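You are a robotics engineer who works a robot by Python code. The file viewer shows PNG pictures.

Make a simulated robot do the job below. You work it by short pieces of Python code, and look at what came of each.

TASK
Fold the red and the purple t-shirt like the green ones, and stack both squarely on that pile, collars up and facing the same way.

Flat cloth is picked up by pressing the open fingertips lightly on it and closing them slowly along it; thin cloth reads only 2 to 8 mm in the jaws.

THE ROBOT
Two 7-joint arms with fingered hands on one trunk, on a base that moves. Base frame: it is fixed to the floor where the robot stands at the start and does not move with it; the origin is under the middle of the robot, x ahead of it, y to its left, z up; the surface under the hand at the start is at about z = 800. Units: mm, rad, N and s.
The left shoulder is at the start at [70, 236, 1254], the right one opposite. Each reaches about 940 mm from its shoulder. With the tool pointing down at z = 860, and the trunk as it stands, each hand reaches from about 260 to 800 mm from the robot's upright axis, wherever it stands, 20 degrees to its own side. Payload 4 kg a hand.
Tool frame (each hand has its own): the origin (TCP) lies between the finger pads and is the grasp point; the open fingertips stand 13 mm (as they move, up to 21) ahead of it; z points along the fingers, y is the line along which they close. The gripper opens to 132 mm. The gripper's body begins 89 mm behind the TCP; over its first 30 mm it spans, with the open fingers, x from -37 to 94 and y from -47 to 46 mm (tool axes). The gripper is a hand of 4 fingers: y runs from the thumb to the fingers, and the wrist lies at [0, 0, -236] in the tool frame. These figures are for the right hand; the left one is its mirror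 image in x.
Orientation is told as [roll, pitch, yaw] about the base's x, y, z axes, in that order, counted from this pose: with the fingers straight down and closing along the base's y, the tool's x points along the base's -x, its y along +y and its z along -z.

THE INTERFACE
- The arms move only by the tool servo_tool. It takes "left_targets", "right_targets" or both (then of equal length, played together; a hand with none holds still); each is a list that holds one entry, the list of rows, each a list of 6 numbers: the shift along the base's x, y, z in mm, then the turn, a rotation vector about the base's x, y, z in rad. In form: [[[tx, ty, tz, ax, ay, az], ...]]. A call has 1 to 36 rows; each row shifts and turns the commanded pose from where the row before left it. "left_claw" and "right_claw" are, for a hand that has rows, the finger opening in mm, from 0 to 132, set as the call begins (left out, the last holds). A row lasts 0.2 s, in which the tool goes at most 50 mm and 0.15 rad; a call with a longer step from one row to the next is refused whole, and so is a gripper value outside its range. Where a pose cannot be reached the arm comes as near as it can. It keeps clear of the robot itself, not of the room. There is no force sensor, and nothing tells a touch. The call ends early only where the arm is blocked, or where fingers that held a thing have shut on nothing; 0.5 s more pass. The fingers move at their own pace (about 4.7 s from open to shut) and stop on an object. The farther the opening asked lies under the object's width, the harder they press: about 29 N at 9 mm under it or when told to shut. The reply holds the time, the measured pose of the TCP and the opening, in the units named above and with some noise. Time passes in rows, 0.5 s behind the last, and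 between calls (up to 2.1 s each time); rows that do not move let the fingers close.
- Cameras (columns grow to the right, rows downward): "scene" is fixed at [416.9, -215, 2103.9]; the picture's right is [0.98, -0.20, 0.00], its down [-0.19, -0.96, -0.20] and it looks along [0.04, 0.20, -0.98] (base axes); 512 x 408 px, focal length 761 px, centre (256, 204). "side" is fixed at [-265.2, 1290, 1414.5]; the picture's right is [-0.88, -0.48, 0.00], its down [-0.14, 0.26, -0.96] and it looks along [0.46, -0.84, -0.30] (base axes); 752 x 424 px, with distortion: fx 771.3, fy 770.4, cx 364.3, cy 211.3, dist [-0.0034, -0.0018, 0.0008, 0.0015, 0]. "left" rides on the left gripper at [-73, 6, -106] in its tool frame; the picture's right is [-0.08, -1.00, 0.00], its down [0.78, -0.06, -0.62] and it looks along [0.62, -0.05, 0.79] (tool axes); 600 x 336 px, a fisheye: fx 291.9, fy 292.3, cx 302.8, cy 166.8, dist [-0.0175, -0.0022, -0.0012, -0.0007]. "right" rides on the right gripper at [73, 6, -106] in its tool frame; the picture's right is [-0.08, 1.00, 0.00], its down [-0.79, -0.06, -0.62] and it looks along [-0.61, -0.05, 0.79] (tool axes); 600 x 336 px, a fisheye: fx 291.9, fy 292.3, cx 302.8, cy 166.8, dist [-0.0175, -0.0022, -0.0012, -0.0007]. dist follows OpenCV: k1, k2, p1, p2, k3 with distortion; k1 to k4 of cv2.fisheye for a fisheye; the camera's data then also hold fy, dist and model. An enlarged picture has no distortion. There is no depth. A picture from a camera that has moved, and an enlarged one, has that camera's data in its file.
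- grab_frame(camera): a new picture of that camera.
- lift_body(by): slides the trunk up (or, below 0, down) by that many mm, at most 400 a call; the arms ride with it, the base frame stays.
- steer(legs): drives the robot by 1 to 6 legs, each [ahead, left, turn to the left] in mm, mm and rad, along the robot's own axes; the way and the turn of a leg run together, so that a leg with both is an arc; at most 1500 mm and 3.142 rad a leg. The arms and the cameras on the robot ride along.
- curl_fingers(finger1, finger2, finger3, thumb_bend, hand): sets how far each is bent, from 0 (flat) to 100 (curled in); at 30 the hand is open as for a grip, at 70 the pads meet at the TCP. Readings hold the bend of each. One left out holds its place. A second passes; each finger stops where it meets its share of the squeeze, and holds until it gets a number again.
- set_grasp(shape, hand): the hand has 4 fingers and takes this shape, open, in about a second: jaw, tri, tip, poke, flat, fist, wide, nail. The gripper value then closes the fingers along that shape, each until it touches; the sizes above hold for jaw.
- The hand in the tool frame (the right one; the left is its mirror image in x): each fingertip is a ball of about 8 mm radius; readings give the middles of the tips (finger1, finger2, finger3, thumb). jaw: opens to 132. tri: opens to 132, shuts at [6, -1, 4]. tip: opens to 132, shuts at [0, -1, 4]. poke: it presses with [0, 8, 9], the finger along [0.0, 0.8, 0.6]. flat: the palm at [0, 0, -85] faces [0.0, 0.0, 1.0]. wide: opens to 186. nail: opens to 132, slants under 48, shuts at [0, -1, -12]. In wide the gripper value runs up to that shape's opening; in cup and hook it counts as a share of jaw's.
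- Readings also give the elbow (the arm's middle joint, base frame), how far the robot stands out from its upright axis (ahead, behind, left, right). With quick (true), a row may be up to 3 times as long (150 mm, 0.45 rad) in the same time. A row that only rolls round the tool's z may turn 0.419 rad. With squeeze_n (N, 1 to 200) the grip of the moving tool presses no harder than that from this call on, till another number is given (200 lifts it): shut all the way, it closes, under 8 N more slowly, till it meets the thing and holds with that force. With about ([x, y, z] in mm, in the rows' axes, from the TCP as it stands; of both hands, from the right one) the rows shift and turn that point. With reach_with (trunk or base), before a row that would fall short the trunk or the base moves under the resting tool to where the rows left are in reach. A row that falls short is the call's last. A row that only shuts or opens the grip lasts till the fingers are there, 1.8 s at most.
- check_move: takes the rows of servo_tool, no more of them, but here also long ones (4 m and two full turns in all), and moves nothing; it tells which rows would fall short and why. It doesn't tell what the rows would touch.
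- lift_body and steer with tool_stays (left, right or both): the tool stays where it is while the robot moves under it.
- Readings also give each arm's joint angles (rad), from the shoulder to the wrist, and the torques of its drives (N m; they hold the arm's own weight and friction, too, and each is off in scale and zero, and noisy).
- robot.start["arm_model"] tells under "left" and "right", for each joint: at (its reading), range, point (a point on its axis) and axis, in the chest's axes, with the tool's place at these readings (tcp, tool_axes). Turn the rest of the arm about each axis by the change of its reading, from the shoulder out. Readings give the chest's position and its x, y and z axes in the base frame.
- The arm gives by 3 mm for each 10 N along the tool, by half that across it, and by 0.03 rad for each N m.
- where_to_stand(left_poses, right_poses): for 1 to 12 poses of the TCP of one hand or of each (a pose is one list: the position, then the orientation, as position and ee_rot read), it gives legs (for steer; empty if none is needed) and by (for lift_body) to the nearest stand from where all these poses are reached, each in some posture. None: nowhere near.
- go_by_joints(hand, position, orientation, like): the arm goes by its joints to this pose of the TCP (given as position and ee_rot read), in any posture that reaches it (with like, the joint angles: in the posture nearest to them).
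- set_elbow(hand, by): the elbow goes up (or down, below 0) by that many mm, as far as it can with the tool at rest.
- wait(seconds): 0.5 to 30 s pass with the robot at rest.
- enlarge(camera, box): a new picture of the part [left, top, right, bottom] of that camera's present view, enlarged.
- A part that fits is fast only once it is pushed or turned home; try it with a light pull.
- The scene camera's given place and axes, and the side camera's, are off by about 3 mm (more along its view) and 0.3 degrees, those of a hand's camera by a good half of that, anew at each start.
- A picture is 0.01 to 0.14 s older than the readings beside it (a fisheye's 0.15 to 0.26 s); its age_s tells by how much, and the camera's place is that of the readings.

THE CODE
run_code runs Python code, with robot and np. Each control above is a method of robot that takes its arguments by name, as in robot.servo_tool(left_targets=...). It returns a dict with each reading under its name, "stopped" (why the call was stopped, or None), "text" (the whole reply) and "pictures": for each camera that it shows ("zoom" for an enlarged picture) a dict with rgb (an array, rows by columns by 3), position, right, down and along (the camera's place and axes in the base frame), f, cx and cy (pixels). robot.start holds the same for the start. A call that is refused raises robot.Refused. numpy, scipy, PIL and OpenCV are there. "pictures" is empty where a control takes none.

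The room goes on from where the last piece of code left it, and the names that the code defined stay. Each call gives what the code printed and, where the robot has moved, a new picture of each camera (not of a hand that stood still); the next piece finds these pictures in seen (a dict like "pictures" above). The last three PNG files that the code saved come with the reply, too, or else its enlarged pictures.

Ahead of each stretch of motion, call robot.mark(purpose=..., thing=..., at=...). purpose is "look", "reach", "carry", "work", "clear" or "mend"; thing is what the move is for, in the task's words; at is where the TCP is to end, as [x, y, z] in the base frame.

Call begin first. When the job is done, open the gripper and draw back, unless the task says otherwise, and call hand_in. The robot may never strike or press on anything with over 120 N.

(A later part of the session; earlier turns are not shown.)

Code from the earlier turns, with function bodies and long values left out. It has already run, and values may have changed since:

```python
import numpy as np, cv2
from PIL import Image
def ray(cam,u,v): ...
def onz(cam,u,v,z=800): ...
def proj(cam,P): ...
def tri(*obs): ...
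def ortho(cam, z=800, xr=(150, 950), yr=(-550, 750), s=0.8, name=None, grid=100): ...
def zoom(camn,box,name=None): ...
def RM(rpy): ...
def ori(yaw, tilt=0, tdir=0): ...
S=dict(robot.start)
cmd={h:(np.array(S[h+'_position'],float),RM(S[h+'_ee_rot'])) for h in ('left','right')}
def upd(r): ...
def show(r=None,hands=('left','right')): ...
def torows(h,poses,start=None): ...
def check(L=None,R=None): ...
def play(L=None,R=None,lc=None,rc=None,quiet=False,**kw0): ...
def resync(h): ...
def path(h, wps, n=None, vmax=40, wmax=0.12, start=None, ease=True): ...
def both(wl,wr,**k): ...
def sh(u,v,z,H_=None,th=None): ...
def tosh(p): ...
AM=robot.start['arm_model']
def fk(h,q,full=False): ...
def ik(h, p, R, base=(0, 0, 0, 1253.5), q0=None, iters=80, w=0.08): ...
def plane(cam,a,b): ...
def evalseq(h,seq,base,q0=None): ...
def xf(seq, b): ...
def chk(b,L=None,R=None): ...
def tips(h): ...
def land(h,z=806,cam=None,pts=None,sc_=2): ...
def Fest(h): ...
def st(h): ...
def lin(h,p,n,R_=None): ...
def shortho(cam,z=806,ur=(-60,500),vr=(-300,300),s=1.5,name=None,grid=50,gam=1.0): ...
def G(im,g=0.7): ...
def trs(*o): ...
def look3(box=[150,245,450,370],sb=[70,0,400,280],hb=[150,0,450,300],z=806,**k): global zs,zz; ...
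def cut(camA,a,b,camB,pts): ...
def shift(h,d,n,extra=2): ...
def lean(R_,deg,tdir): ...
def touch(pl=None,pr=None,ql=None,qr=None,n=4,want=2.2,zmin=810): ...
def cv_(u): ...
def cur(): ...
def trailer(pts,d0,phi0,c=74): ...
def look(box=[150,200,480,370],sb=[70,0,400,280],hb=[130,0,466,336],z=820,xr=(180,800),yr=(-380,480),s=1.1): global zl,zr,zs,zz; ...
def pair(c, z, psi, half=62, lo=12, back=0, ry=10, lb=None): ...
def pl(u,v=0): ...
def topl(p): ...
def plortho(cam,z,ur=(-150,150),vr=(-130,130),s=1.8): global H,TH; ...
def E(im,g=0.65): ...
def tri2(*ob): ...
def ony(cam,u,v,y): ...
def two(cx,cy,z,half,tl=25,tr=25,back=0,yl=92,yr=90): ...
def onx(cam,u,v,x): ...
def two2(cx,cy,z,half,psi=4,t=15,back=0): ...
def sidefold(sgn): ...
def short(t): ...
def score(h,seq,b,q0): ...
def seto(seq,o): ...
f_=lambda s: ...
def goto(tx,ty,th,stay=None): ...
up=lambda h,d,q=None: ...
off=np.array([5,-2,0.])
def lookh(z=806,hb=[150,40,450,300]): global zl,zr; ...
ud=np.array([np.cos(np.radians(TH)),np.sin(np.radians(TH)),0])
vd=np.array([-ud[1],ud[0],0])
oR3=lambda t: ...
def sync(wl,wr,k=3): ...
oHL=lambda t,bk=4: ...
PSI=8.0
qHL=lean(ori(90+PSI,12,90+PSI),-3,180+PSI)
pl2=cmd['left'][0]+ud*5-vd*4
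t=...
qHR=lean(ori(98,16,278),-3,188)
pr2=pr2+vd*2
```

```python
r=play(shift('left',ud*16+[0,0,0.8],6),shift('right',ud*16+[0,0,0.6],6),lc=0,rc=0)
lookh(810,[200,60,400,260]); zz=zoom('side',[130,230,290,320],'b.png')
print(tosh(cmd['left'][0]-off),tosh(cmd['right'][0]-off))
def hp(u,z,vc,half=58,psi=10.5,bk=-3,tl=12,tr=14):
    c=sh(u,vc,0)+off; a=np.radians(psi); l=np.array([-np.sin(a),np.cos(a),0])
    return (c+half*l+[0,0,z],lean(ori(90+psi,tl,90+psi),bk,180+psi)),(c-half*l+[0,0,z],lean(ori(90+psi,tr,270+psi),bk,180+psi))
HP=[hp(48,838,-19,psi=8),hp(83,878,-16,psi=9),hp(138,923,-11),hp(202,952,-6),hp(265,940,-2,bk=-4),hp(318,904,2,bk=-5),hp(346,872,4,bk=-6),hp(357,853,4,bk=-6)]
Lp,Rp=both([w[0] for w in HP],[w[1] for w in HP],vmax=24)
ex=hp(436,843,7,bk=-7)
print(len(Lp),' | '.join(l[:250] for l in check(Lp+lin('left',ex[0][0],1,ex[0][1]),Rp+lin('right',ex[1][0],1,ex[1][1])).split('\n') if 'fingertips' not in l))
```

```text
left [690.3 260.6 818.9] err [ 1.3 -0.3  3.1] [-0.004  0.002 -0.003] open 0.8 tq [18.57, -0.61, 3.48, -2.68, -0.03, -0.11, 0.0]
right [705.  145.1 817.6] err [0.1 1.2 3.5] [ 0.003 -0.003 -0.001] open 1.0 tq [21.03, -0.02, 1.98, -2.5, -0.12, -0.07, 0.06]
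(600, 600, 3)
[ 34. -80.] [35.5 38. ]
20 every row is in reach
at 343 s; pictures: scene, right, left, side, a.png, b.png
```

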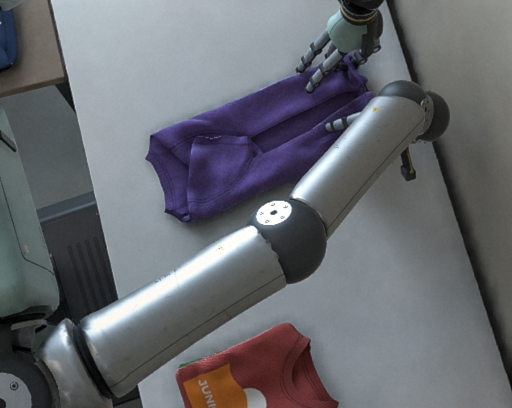

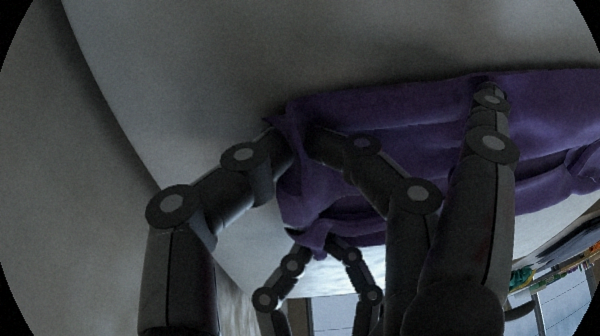

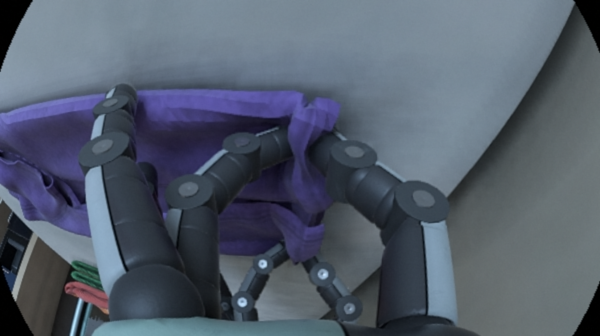

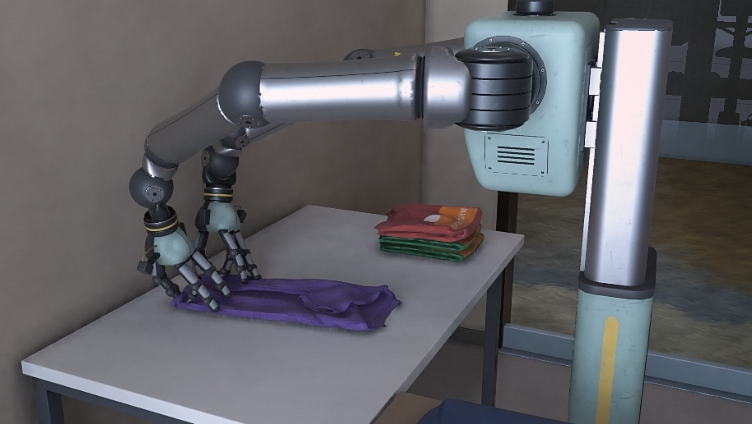

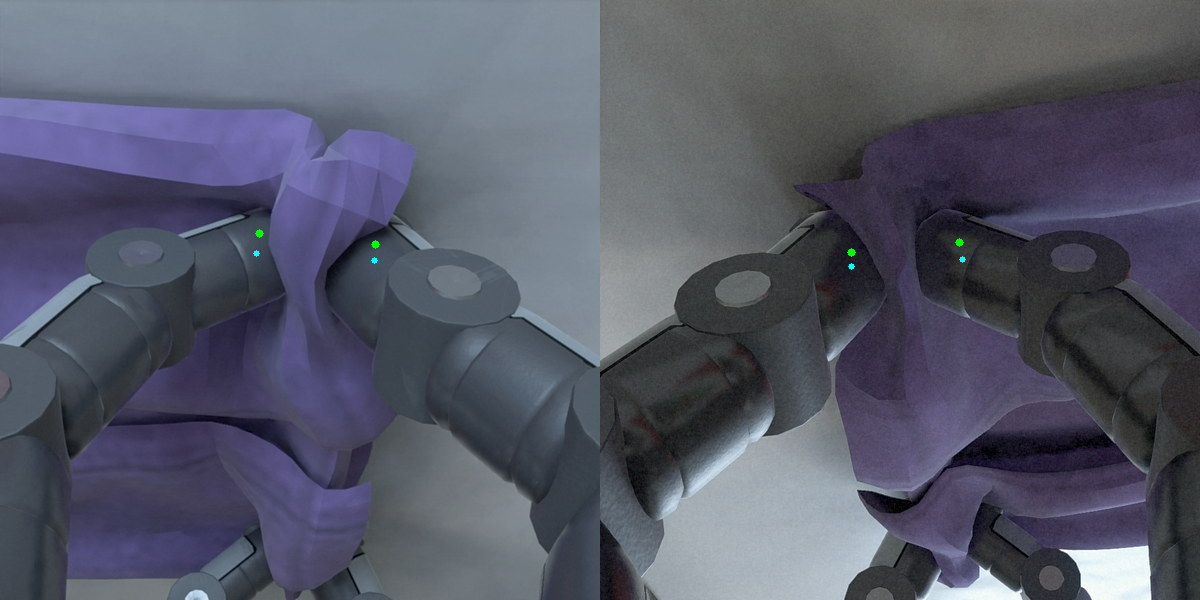

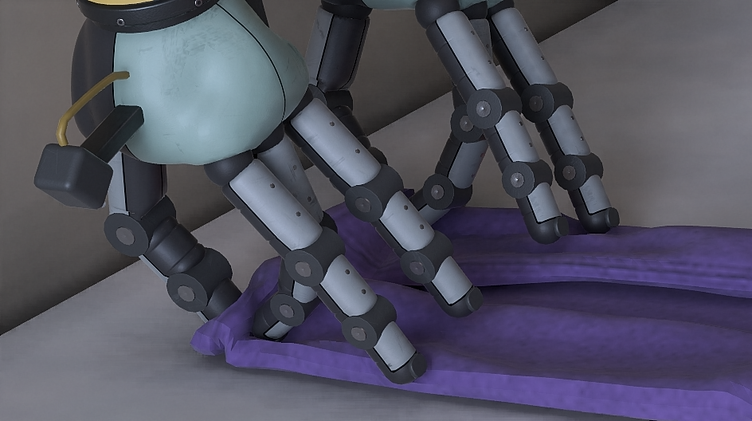

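```python
HP=[hp(48,838,-20,59,psi=8.5),hp(83,878,-17,59,psi=9),hp(138,923,-12,59,psi=10),hp(202,952,-6,59,psi=11),hp(265,940,-1,59,12,bk=-4),hp(318,904,3,59,13,bk=-5),hp(346,872,5,59,13,bk=-6),hp(356,853,5.5,59,13,bk=-6)]
Lp,Rp=both([w[0] for w in HP],[w[1] for w in HP],vmax=22)
t=check(Lp,Rp); print(len(Lp),t[:200])
if 'every' in t:
    robot.mark(purpose='work',thing='purple t-shirt (fold the hem up to the shoulders)',at=HP[-1][1][0].tolist())
    r=play(Lp,Rp)
    zl=zoom('left',[130,0,466,336]); zr=zoom('right',[130,0,466,336]); Image.fromarray(G(np.hstack([zl['rgb'],zr['rgb']]))).save('a.png')
    zz=zoom('side',[240,235,430,342],'b.png')
    zs=zoom('scene',[120,40,340,260]); shortho(zs,name='c.png',gam=0.65,s=2.2,z=815,ur=(150,480),vr=(-160,200))
```

```text
21 every row is in reach
left fingertips at the last pose, as now bent (base frame): [[289.0, 190.0, 853.0], [362.0, 183.0, 849.0], [301.0, 146.0, 862.0], [379.0, 188.0, 848.0]]
right fingertips at the l
left [370.  186.5 853.6] err [0.1 0.3 0.6] [-0.007 -0.001 -0.002] open 0.7 tq [13.86, -0.75, 6.41, 1.72, 0.38, 0.23, 0.06]
right [396.7  72.5 853.8] err [0.3 1.3 0.8] [0.003 0.001 0.003] open 1.8 tq [16.92, 0.27, 7.31, 1.99, 0.44, 0.34, 0.1]
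at 351 s; pictures: scene, right, left, side, a.png, b.png, c.png
```

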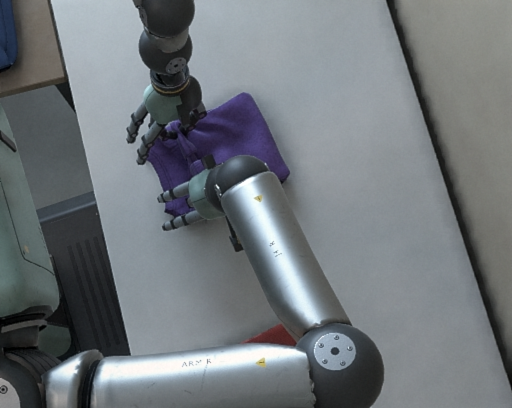

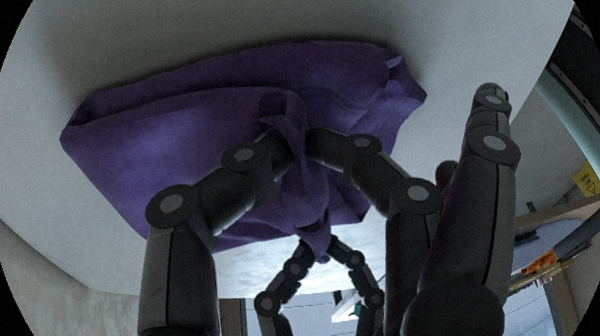

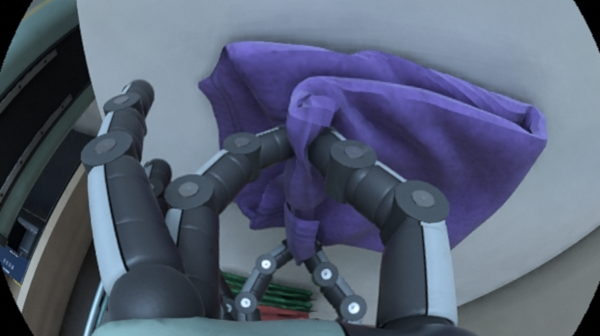

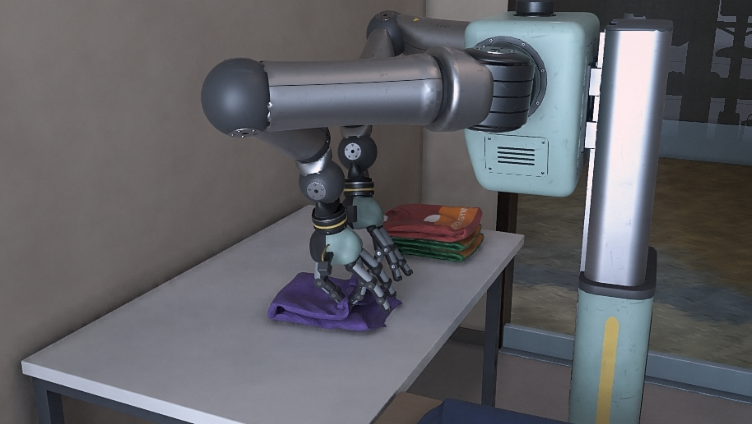

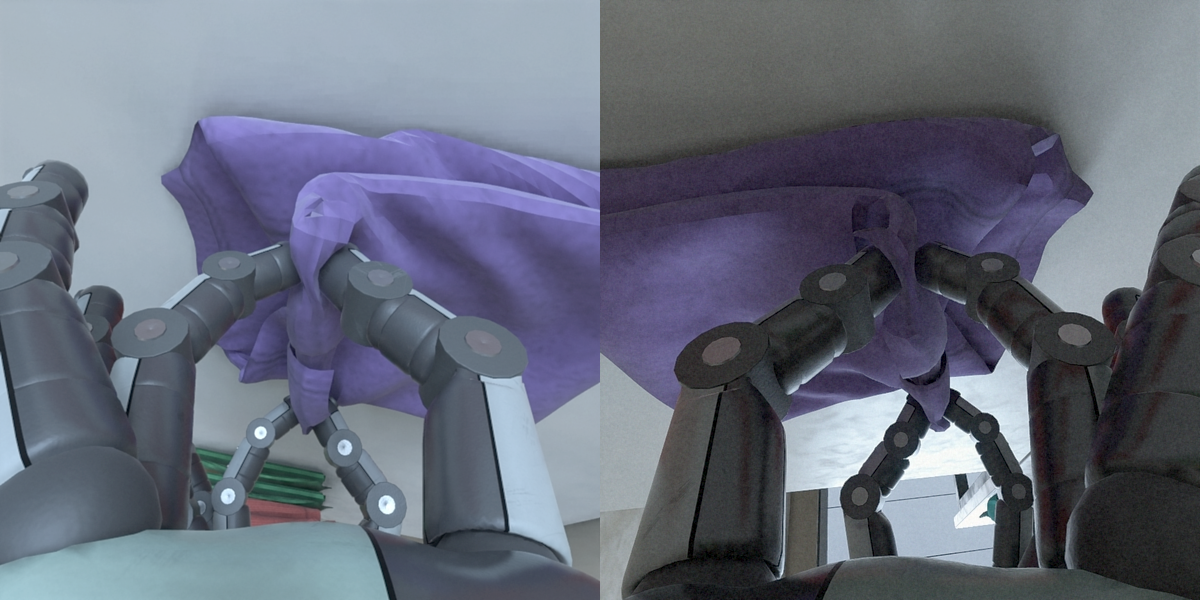

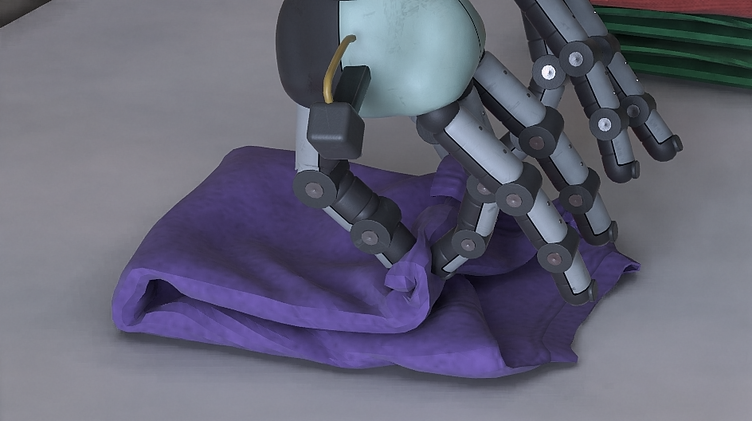

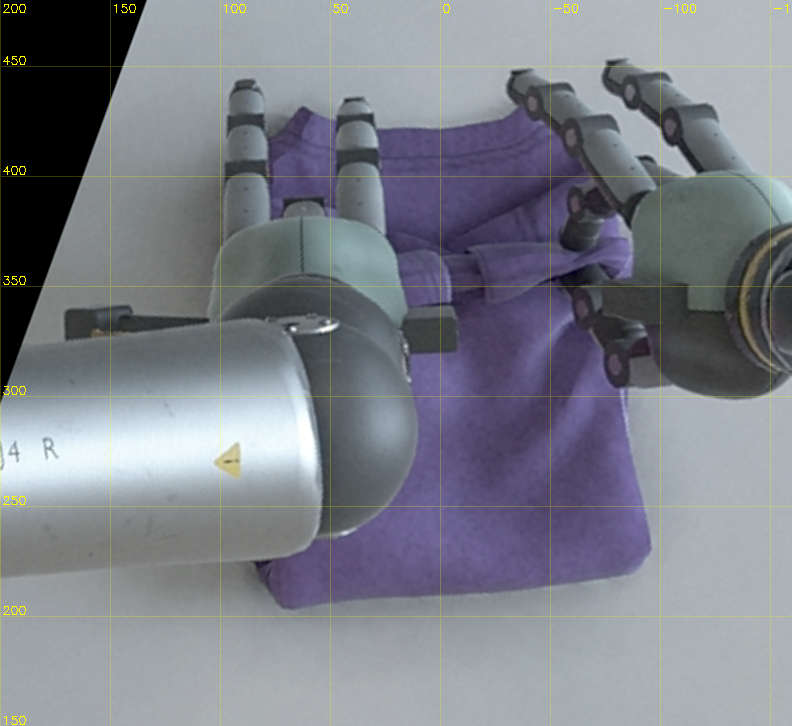

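```python
a=hp(361,851,6,59,8.5,bk=-6)
play(lin('left',a[0][0],2,a[0][1]),lin('right',a[1][0],2,a[1][1]),quiet=True)
BP=[hp(366,849,6,59,9,bk=-6),hp(385,844,7,59,10,bk=-6),hp(412,842,8,59,11,bk=-7),hp(438,842,9,59,11,bk=-7),hp(450,868,10,59,11,bk=-9)]
Lp,Rp=sync([w[0] for w in BP],[w[1] for w in BP],3)
Lp=[cmd['left']]*3+Lp; Rp=[cmd['right']]*3+Rp
t=check(Lp,Rp); print(len(Lp),' | '.join(l[:250] for l in t.split('\n') if 'fingertips' not in l))
if 'every' in t:
    robot.mark(purpose='work',thing='purple t-shirt (smooth the hem down)',at=BP[-1][1][0].tolist())
    r=play(Lp,Rp,lc=28,rc=28)
zl=zoom('left',[230,0,566,336]); zr=zoom('right',[34,0,370,336]); Image.fromarray(G(np.hstack([zl['rgb'],zr['rgb']]))).save('a.png')
zz=zoom('side',[240,235,430,342],'b.png')
zs=zoom('scene',[120,40,340,260]); shortho(zs,name='c.png',gam=0.65,s=2.2,z=825,ur=(150,480),vr=(-160,200))
```

```text
18 every row is in reach
left [281.3 169.1 867.1] err [ 1.7  0.8 -0.9] [-0.005  0.004  0.001] open 29.2 tq [10.56, 1.7, 5.91, 2.73, 0.45, 0.11, 0.04]
right [301.7  53.7 868.7] err [-0.4  1.3  0.7] [-0.    -0.001 -0.003] open 28.0 tq [15.23, 0.77, 6.66, 2.22, 0.59, 0.27, -0.03]
at 357 s; pictures: scene, right, left, side, a.png, b.png, c.png
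```

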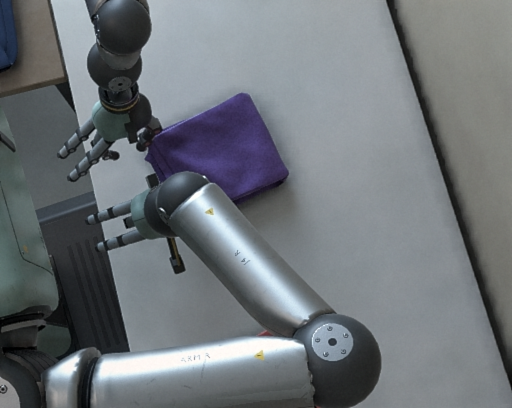

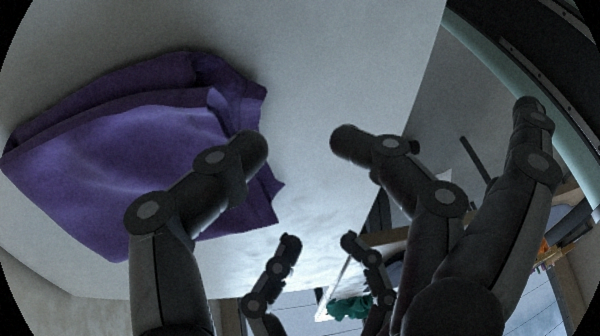

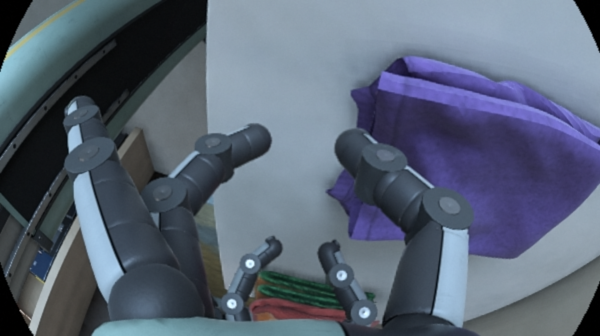

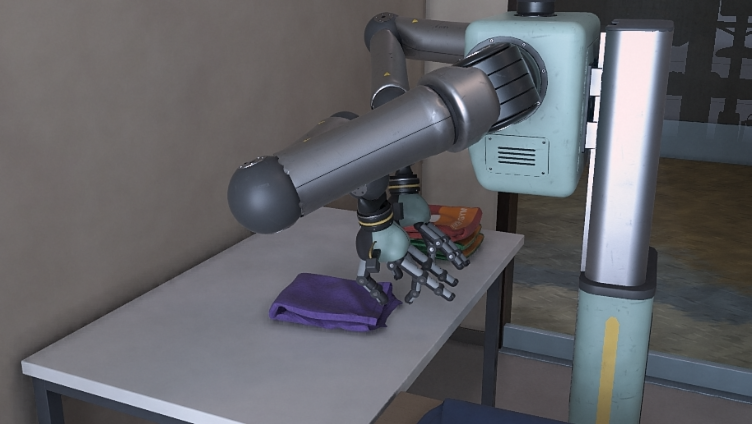

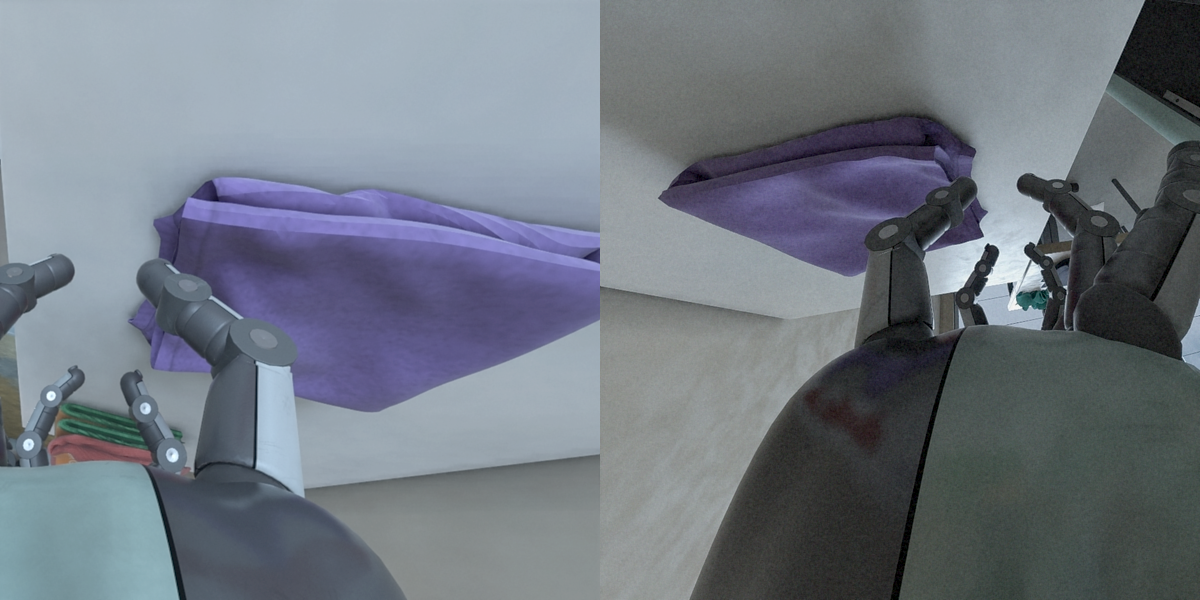

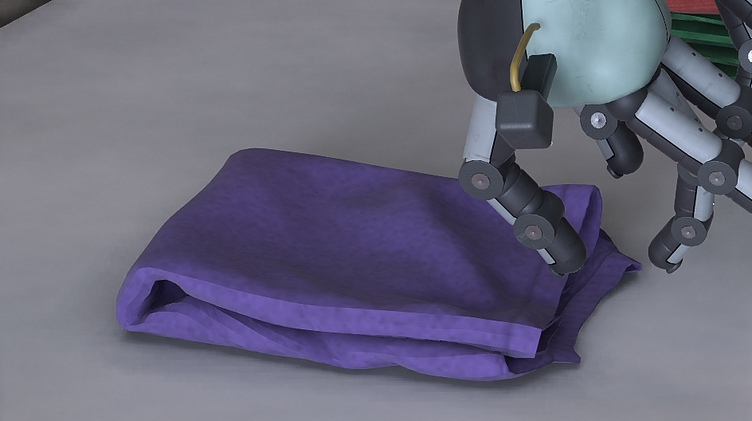

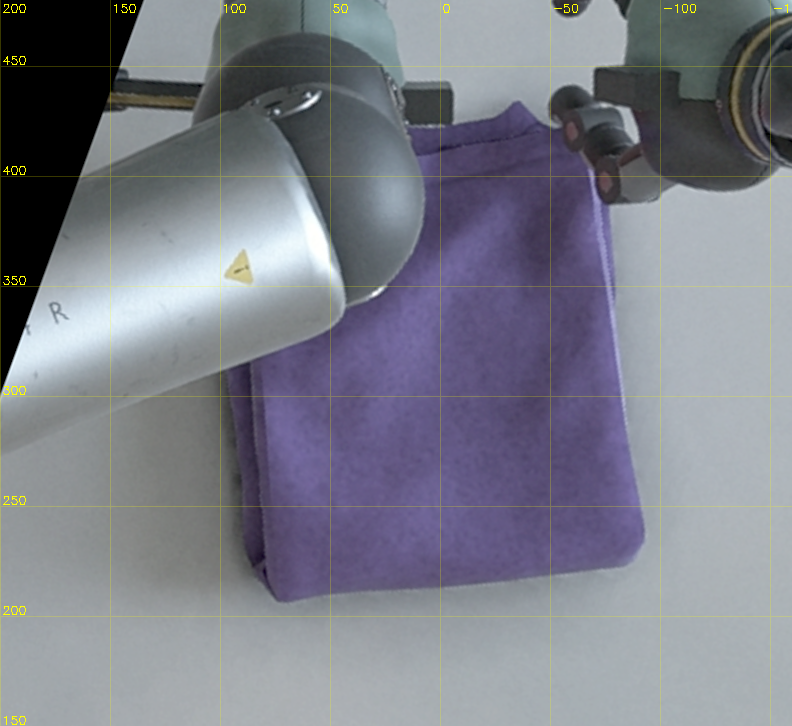

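```python
PSI=14.5
fd=np.array([np.cos(np.radians(PSI)),np.sin(np.radians(PSI)),0]); fl=np.array([-fd[1],fd[0],0])
FC=sh(215.5,-3.5,0)+off
cG=(FC-fd*16)[:2]
a=pair(cG,868,PSI,half=64,lo=12,back=-13,ry=0)
m=pair((FC-fd*130)[:2],886,PSI-1,half=62,lo=12,back=-11,ry=0)
Lp,Rp=both([m[0],a[0]],[m[1],a[1]])
lo_=pair(cG,815,PSI,half=64,lo=12,back=-13,ry=0)
t=check(Lp+[lo_[0]],Rp+[lo_[1]]); print(len(Lp),' | '.join(l[:250] for l in t.split('\n') if 'fingertips' not in l))
if 'every' in t:
    robot.mark(purpose='reach',thing='folded purple t-shirt',at=a[1][0].tolist())
    r=play(Lp,Rp,lc=30,rc=30)
    lookh(810,[150,20,450,320]); zz=zoom('side',[240,235,430,342],'b.png')
    zs=zoom('scene',[120,40,340,260]); shortho(zs,name='c.png',gam=0.65,s=2.2,z=825,ur=(150,480),vr=(-160,200))
```

```text
8 every row is in reach
left [489.6 216.8 867.9] err [ 0.4  0.5 -0.1] [-0.005  0.004  0.   ] open 29.9 tq [16.56, 0.58, 8.48, 0.19, 0.23, 0.23, 0.1]
right [521.9  94.2 868.9] err [0.6 1.8 0.9] [0.002 0.003 0.001] open 30.2 tq [20.71, 1.5, 7.75, -0.77, 0.24, 0.33, 0.06]
(600, 600, 3)
at 359 s; pictures: scene, right, left, side, a.png, b.png, c.png
```

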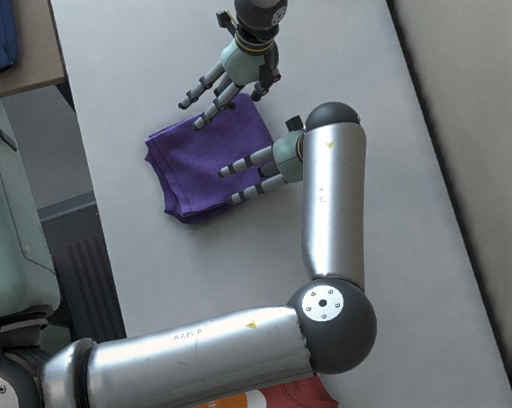

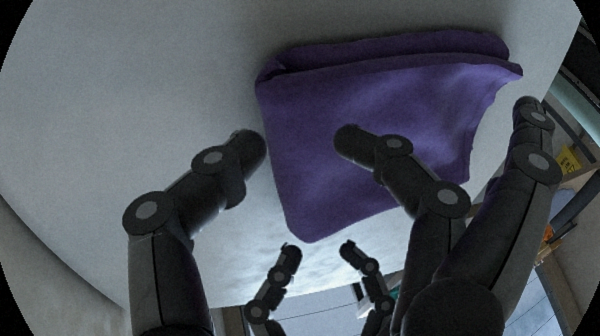

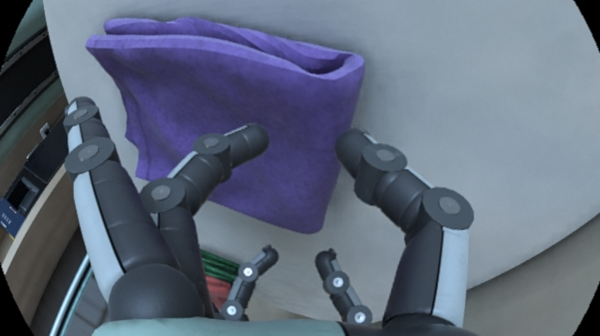

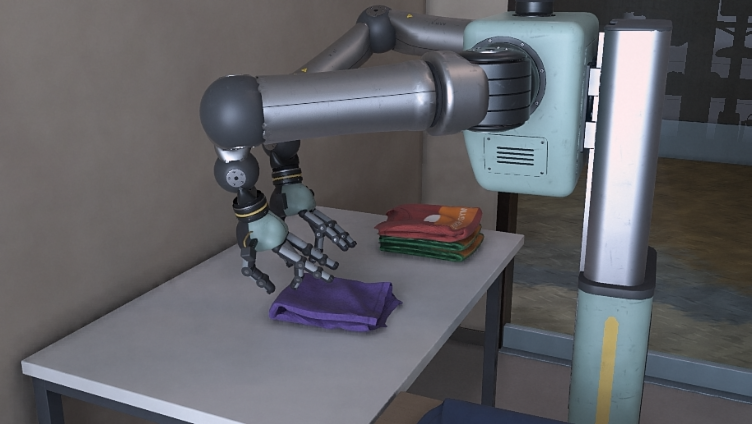

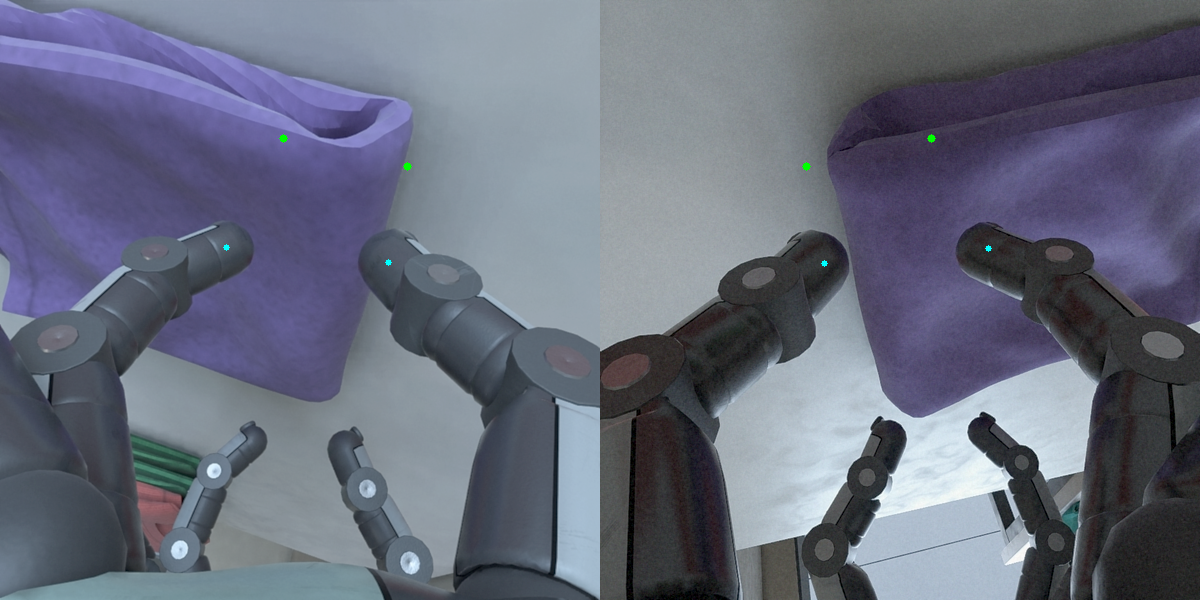

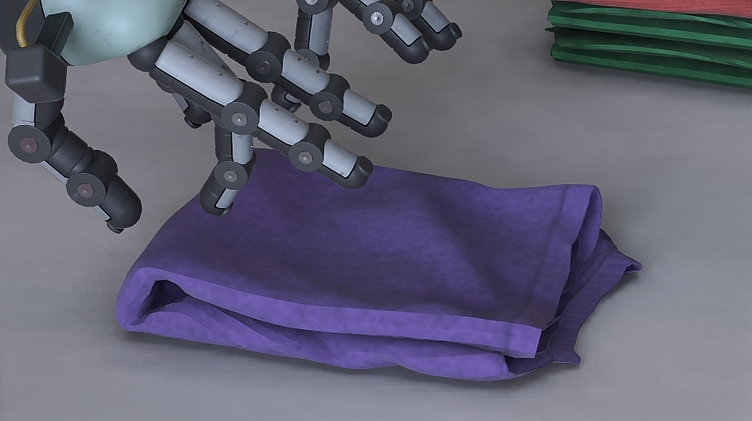

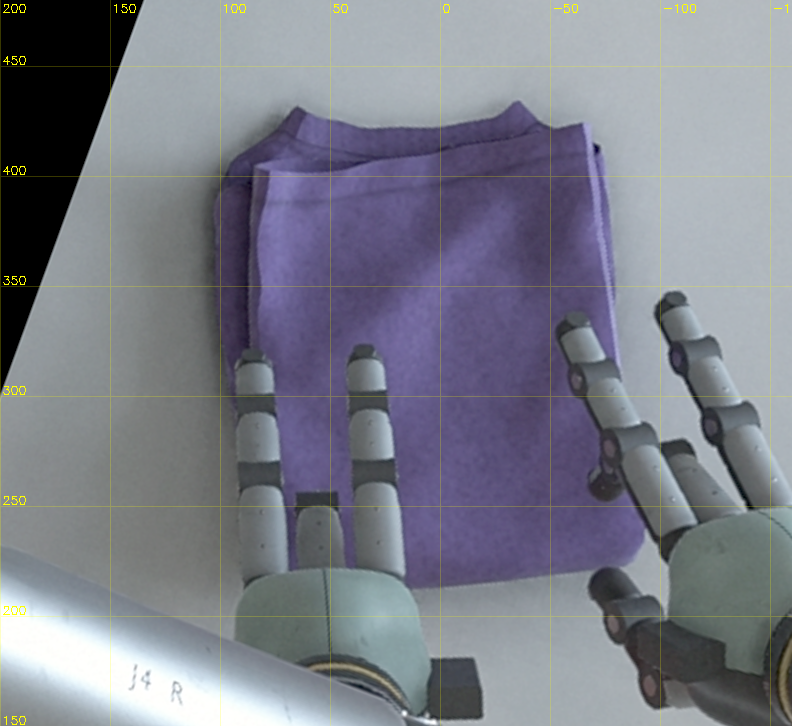

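```python
def fr(p): d=np.array(p)-FC; return np.array([d@fd,d@fl,p[2]]).round(1)
for nm,ob in dict(Lc=((zl,412,112),(zz,117,308)),Ltop=((zl,365,148),(zz,140,268)),Lc2=((zl,405,125),(zr,315,417)),Rc=((zr,228,155),(zl,335,398))).items():
    p,e=tri(*ob); print(nm,fr(p),e)
for z in (815,822,830): print(z,'L edge',fr(onz(zl,410,125,z)),fr(onz(zl,395,180,z)),'R edge',fr(onz(zr,228,160,z)),fr(onz(zr,238,210,z)))
print('L top side',[fr(onz(zl,u,v,832)) for u,v in ((360,148),(310,135))],'R top side',[fr(onz(zr,u,v,832)) for u,v in ((235,157),(330,136))])
print('R bottom side',[fr(onz(zr,u,v,812)) for u,v in ((290,90),(340,82))],'L bottom side',[fr(onz(zl,u,v,812)) for u,v in ((400,99),(300,80))])
for h in ('left','right'): print(h,[fr(t) for t in tips(h)[[1,3]]])
```

```text
Lc [  2.2  88.  821.6] [1.1, 1.1]
Ltop [ -8.4  85.1 841.4] [1.4, 1.4]
Lc2 [ -6.3  94.1 840.5] [8.1, 8.1]
Rc [ 8.000e-01 -7.710e+01  8.311e+02] [1.5, 1.5]
815 L edge [  3.8  80.8 815. ] [  3.7  59.4 815. ] R edge [-3.00e-01 -6.51e+01  8.15e+02] [ 4.00e-01 -4.30e+01  8.15e+02]
822 L edge [  3.6  84.6 822. ] [  3.5  64.4 822. ] R edge [-3.00e-01 -6.96e+01  8.22e+02] [ 4.00e-01 -4.87e+01  8.22e+02]
830 L edge [  3.3  89.1 830. ] [  3.3  70.  830. ] R edge [-3.00e-01 -7.48e+01  8.30e+02] [ 3.00e-01 -5.51e+01  8.30e+02]
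L top side [array([ -9.3,  79.9, 832. ]), array([-24.8,  80.7, 832. ])] R top side [array([ -2.6, -76.6, 832. ]), array([-32.4, -77.1, 832. ])]
R bottom side [array([-24.9, -83.6, 812. ]), array([-41.7, -83.1, 812. ])] L bottom side [array([ -1.2,  86.9, 812. ]), array([-33.6,  86.7, 812. ])]
left [array([-38.7,  63.4, 868.4]), array([  6.9,  62.4, 858.7])]
right [array([-38.4, -61.8, 869.3]), array([  7.6, -61.1, 859.4])]
at 359 s; pictures: none, as the robot has not moved
```

```python
pl2=cmd['left'][0]+fd*5; pl2[2]=819; pr2=cmd['right'][0]+fd*1+fl*4; pr2[2]=819
ql,qr=cmd['left'][1],cmd['right'][1]
robot.mark(purpose='reach',thing='folded purple t-shirt',at=pr2.tolist())
play(lin('left',pl2+[0,0,30],2),lin('right',pr2+[0,0,30],2),quiet=True)
touch(pl2,pr2,ql,qr,n=4,zmin=812)
show(); print(tips('left').round(0),tips('right').round(0))
lookh(810,[200,50,400,250]); zz=zoom('side',[240,255,380,340],'b.png')
```

```text
left z 819.0 give 3.3
right z 819.0 give 2.9
left [495.7 218.5 822.3] err [1.6 0.9 3.3] [-0.003 -0.005  0.003] open 30.7 tq [12.86, -0.72, 4.98, 1.54, 0.29, 0.36, 0.13]
right [522.   99.1 821.9] err [0.7 2.6 2.9] [ 0.007 -0.003 -0.   ] open 30.6 tq [18.18, 0.57, 5.03, -0.05, -0.15, 0.21, 0.03]
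[[394. 217. 851.]
 [472. 211. 822.]
 [409. 175. 859.]
 [516. 223. 815.]] [[434.  50. 852.]
 [499.  94. 822.]
 [424.  94. 861.]
 [543. 105. 814.]]
(600, 600, 3)
at 361 s; pictures: scene, right, left, side, a.png, b.png
```

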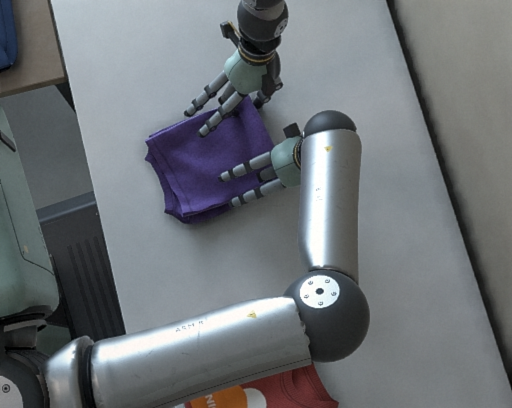

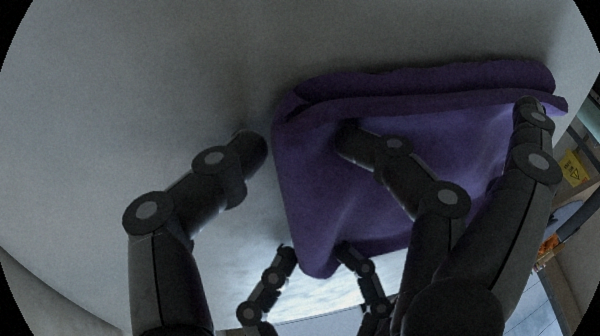

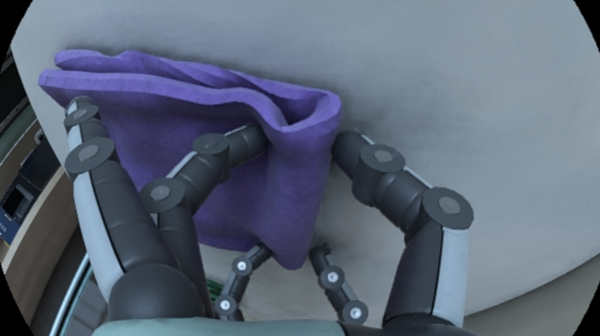

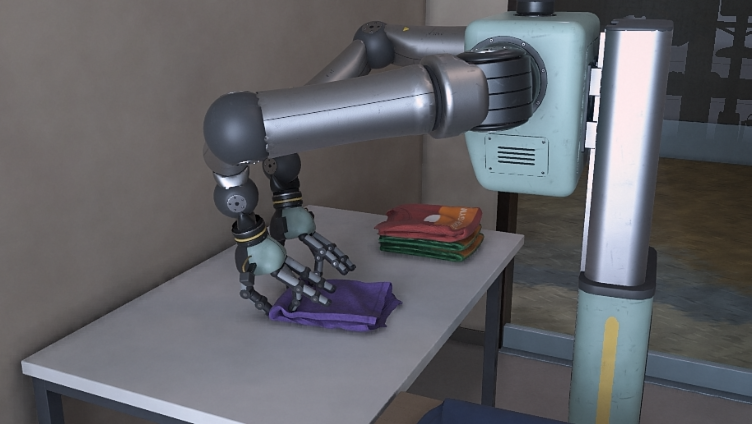

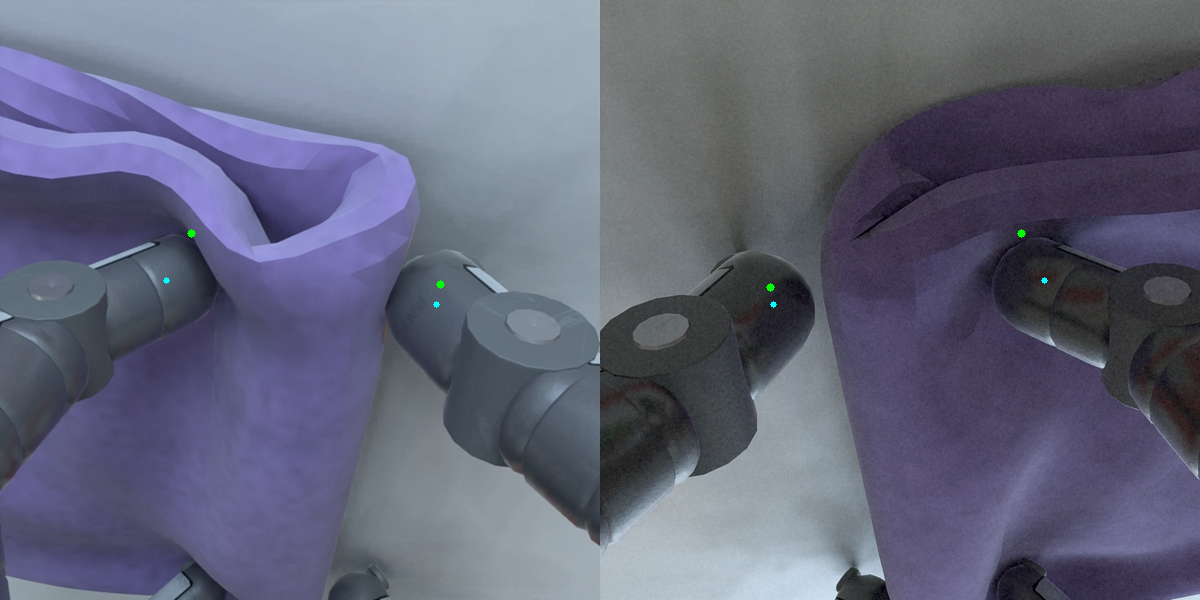

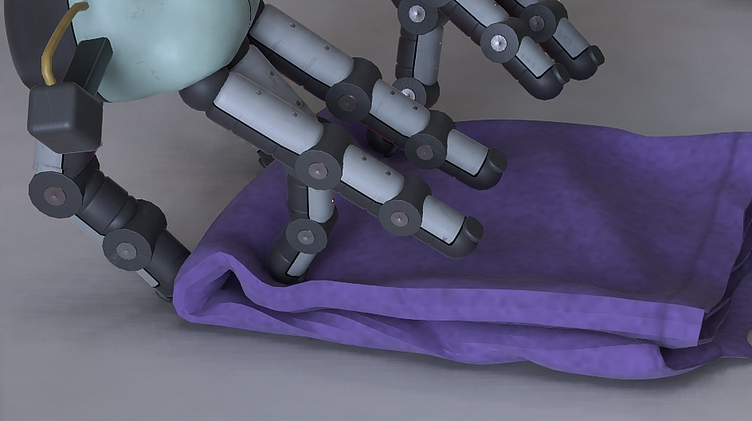

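```python
r=play(shift('left',-fd*11+[0,0,-1.5],6),shift('right',-fd*11+[0,0,-1.5],6),lc=0,rc=0)
lookh(810,[200,50,400,250]); zz=zoom('side',[240,255,380,340],'b.png')
print(fr(cmd['left'][0]),fr(cmd['right'][0]))
```

```text
left [484.1 213.9 820. ] err [ 0.7 -0.9  2.5] [-0.007  0.003  0.001] open 8.6 tq [14.9, 0.45, 5.84, -0.29, -0.22, -0.23, 0.0]
right [511.6  96.3 821.2] err [1.  2.5 3.7] [0.007 0.003 0.001] open 7.0 tq [18.17, 0.57, 4.94, -0.47, -0.24, -0.23, 0.13]
(600, 600, 3)
[-22.   64.  817.5] [-26.  -60.  817.5]
at 363 s; pictures: scene, right, left, side, a.png, b.png
```

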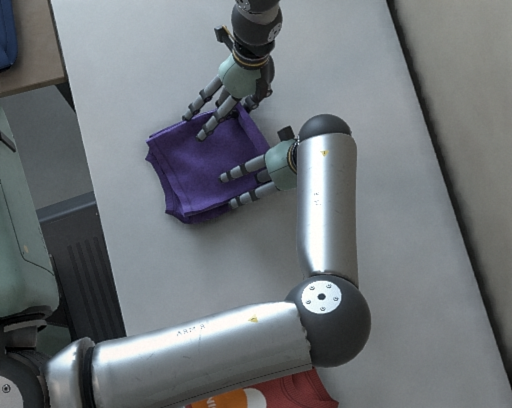

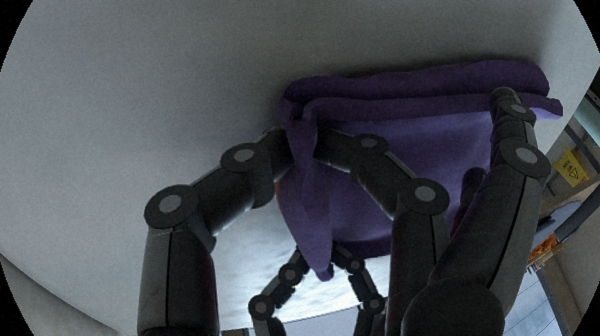

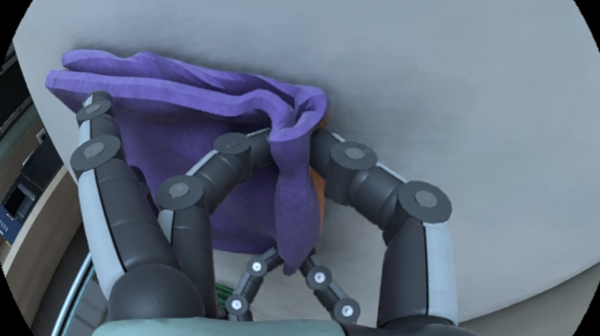

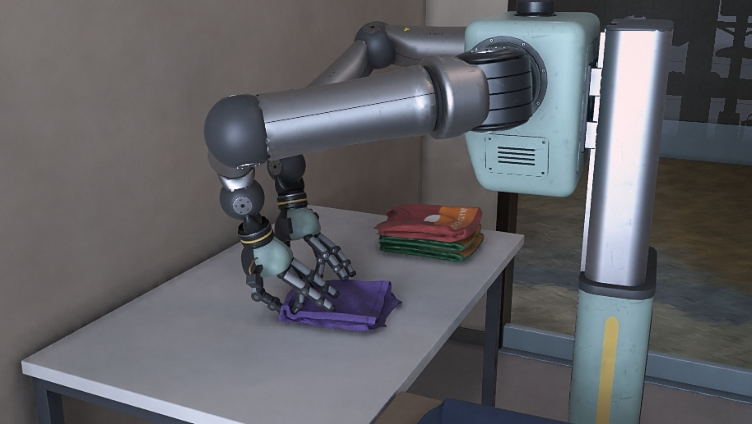

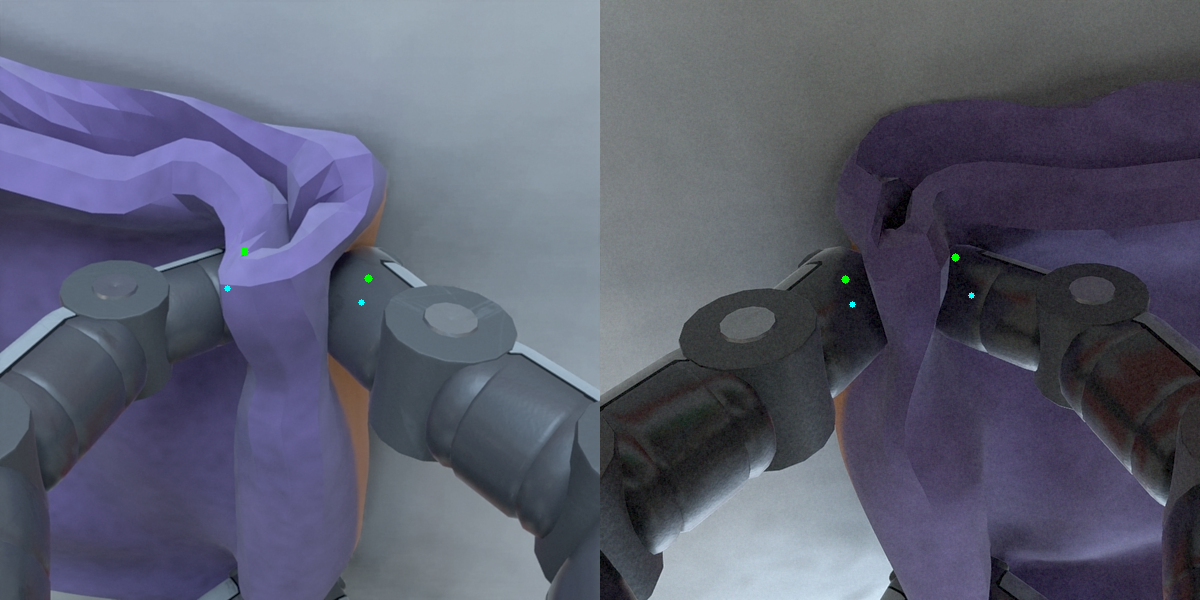

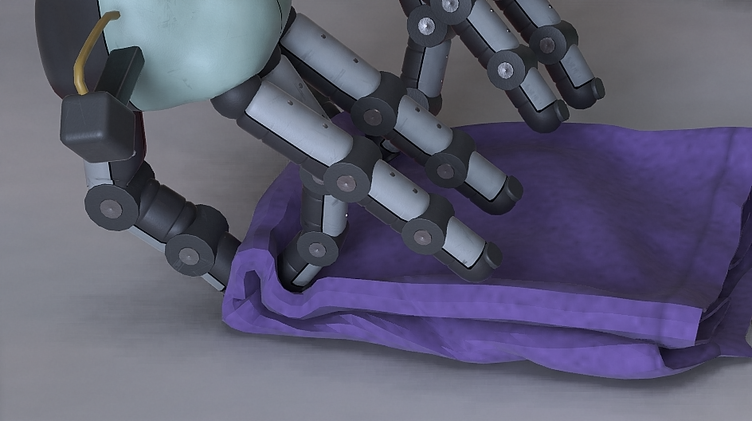

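```python
c0=(cmd['left'][0]+cmd['right'][0])/2
PP=[pair((c0-fd*d)[:2],z,PSI-1,half=62.5,lo=12,back=bk,ry=0) for d,z,bk in ((6,845,-13),(30,900,-12),(62,965,-8),(88,1035,-3),(95,1128,0))]
Lp,Rp=both([w[0] for w in PP],[w[1] for w in PP],vmax=22)
t=check(Lp,Rp); print(len(Lp),' | '.join(l[:250] for l in t.split('\n') if 'fingertips' not in l))
if 'every' in t:
    robot.mark(purpose='carry',thing='folded purple t-shirt',at=PP[-1][1][0].tolist())
    r=play(Lp,Rp)
    zl=zoom('left',[130,0,466,336]); zr=zoom('right',[130,0,466,336]); Image.fromarray(G(np.hstack([zl['rgb'],zr['rgb']]))).save('a.png')
    zz=zoom('side',[230,110,530,320],'b.png')
    zs=zoom('scene',[150,270,370,408]); Image.fromarray(plortho(zs,880,s=2.4)).save('c.png')
```

```text
17 every row is in reach
left [ 390.4  191.9 1129. ] err [-0.1  0.6  1. ] [-0.004  0.001  0.001] open 7.0 tq [11.71, -3.03, 5.85, -5.01, 0.49, -0.08, 0.09]
right [ 419.9   71.  1129.1] err [0.3 1.3 1.1] [0.    0.006 0.003] open 6.5 tq [14.78, 1.09, 7.3, -3.22, 0.29, 0.05, 0.15]
at 368 s; pictures: scene, right, left, side, a.png, b.png, c.png
```

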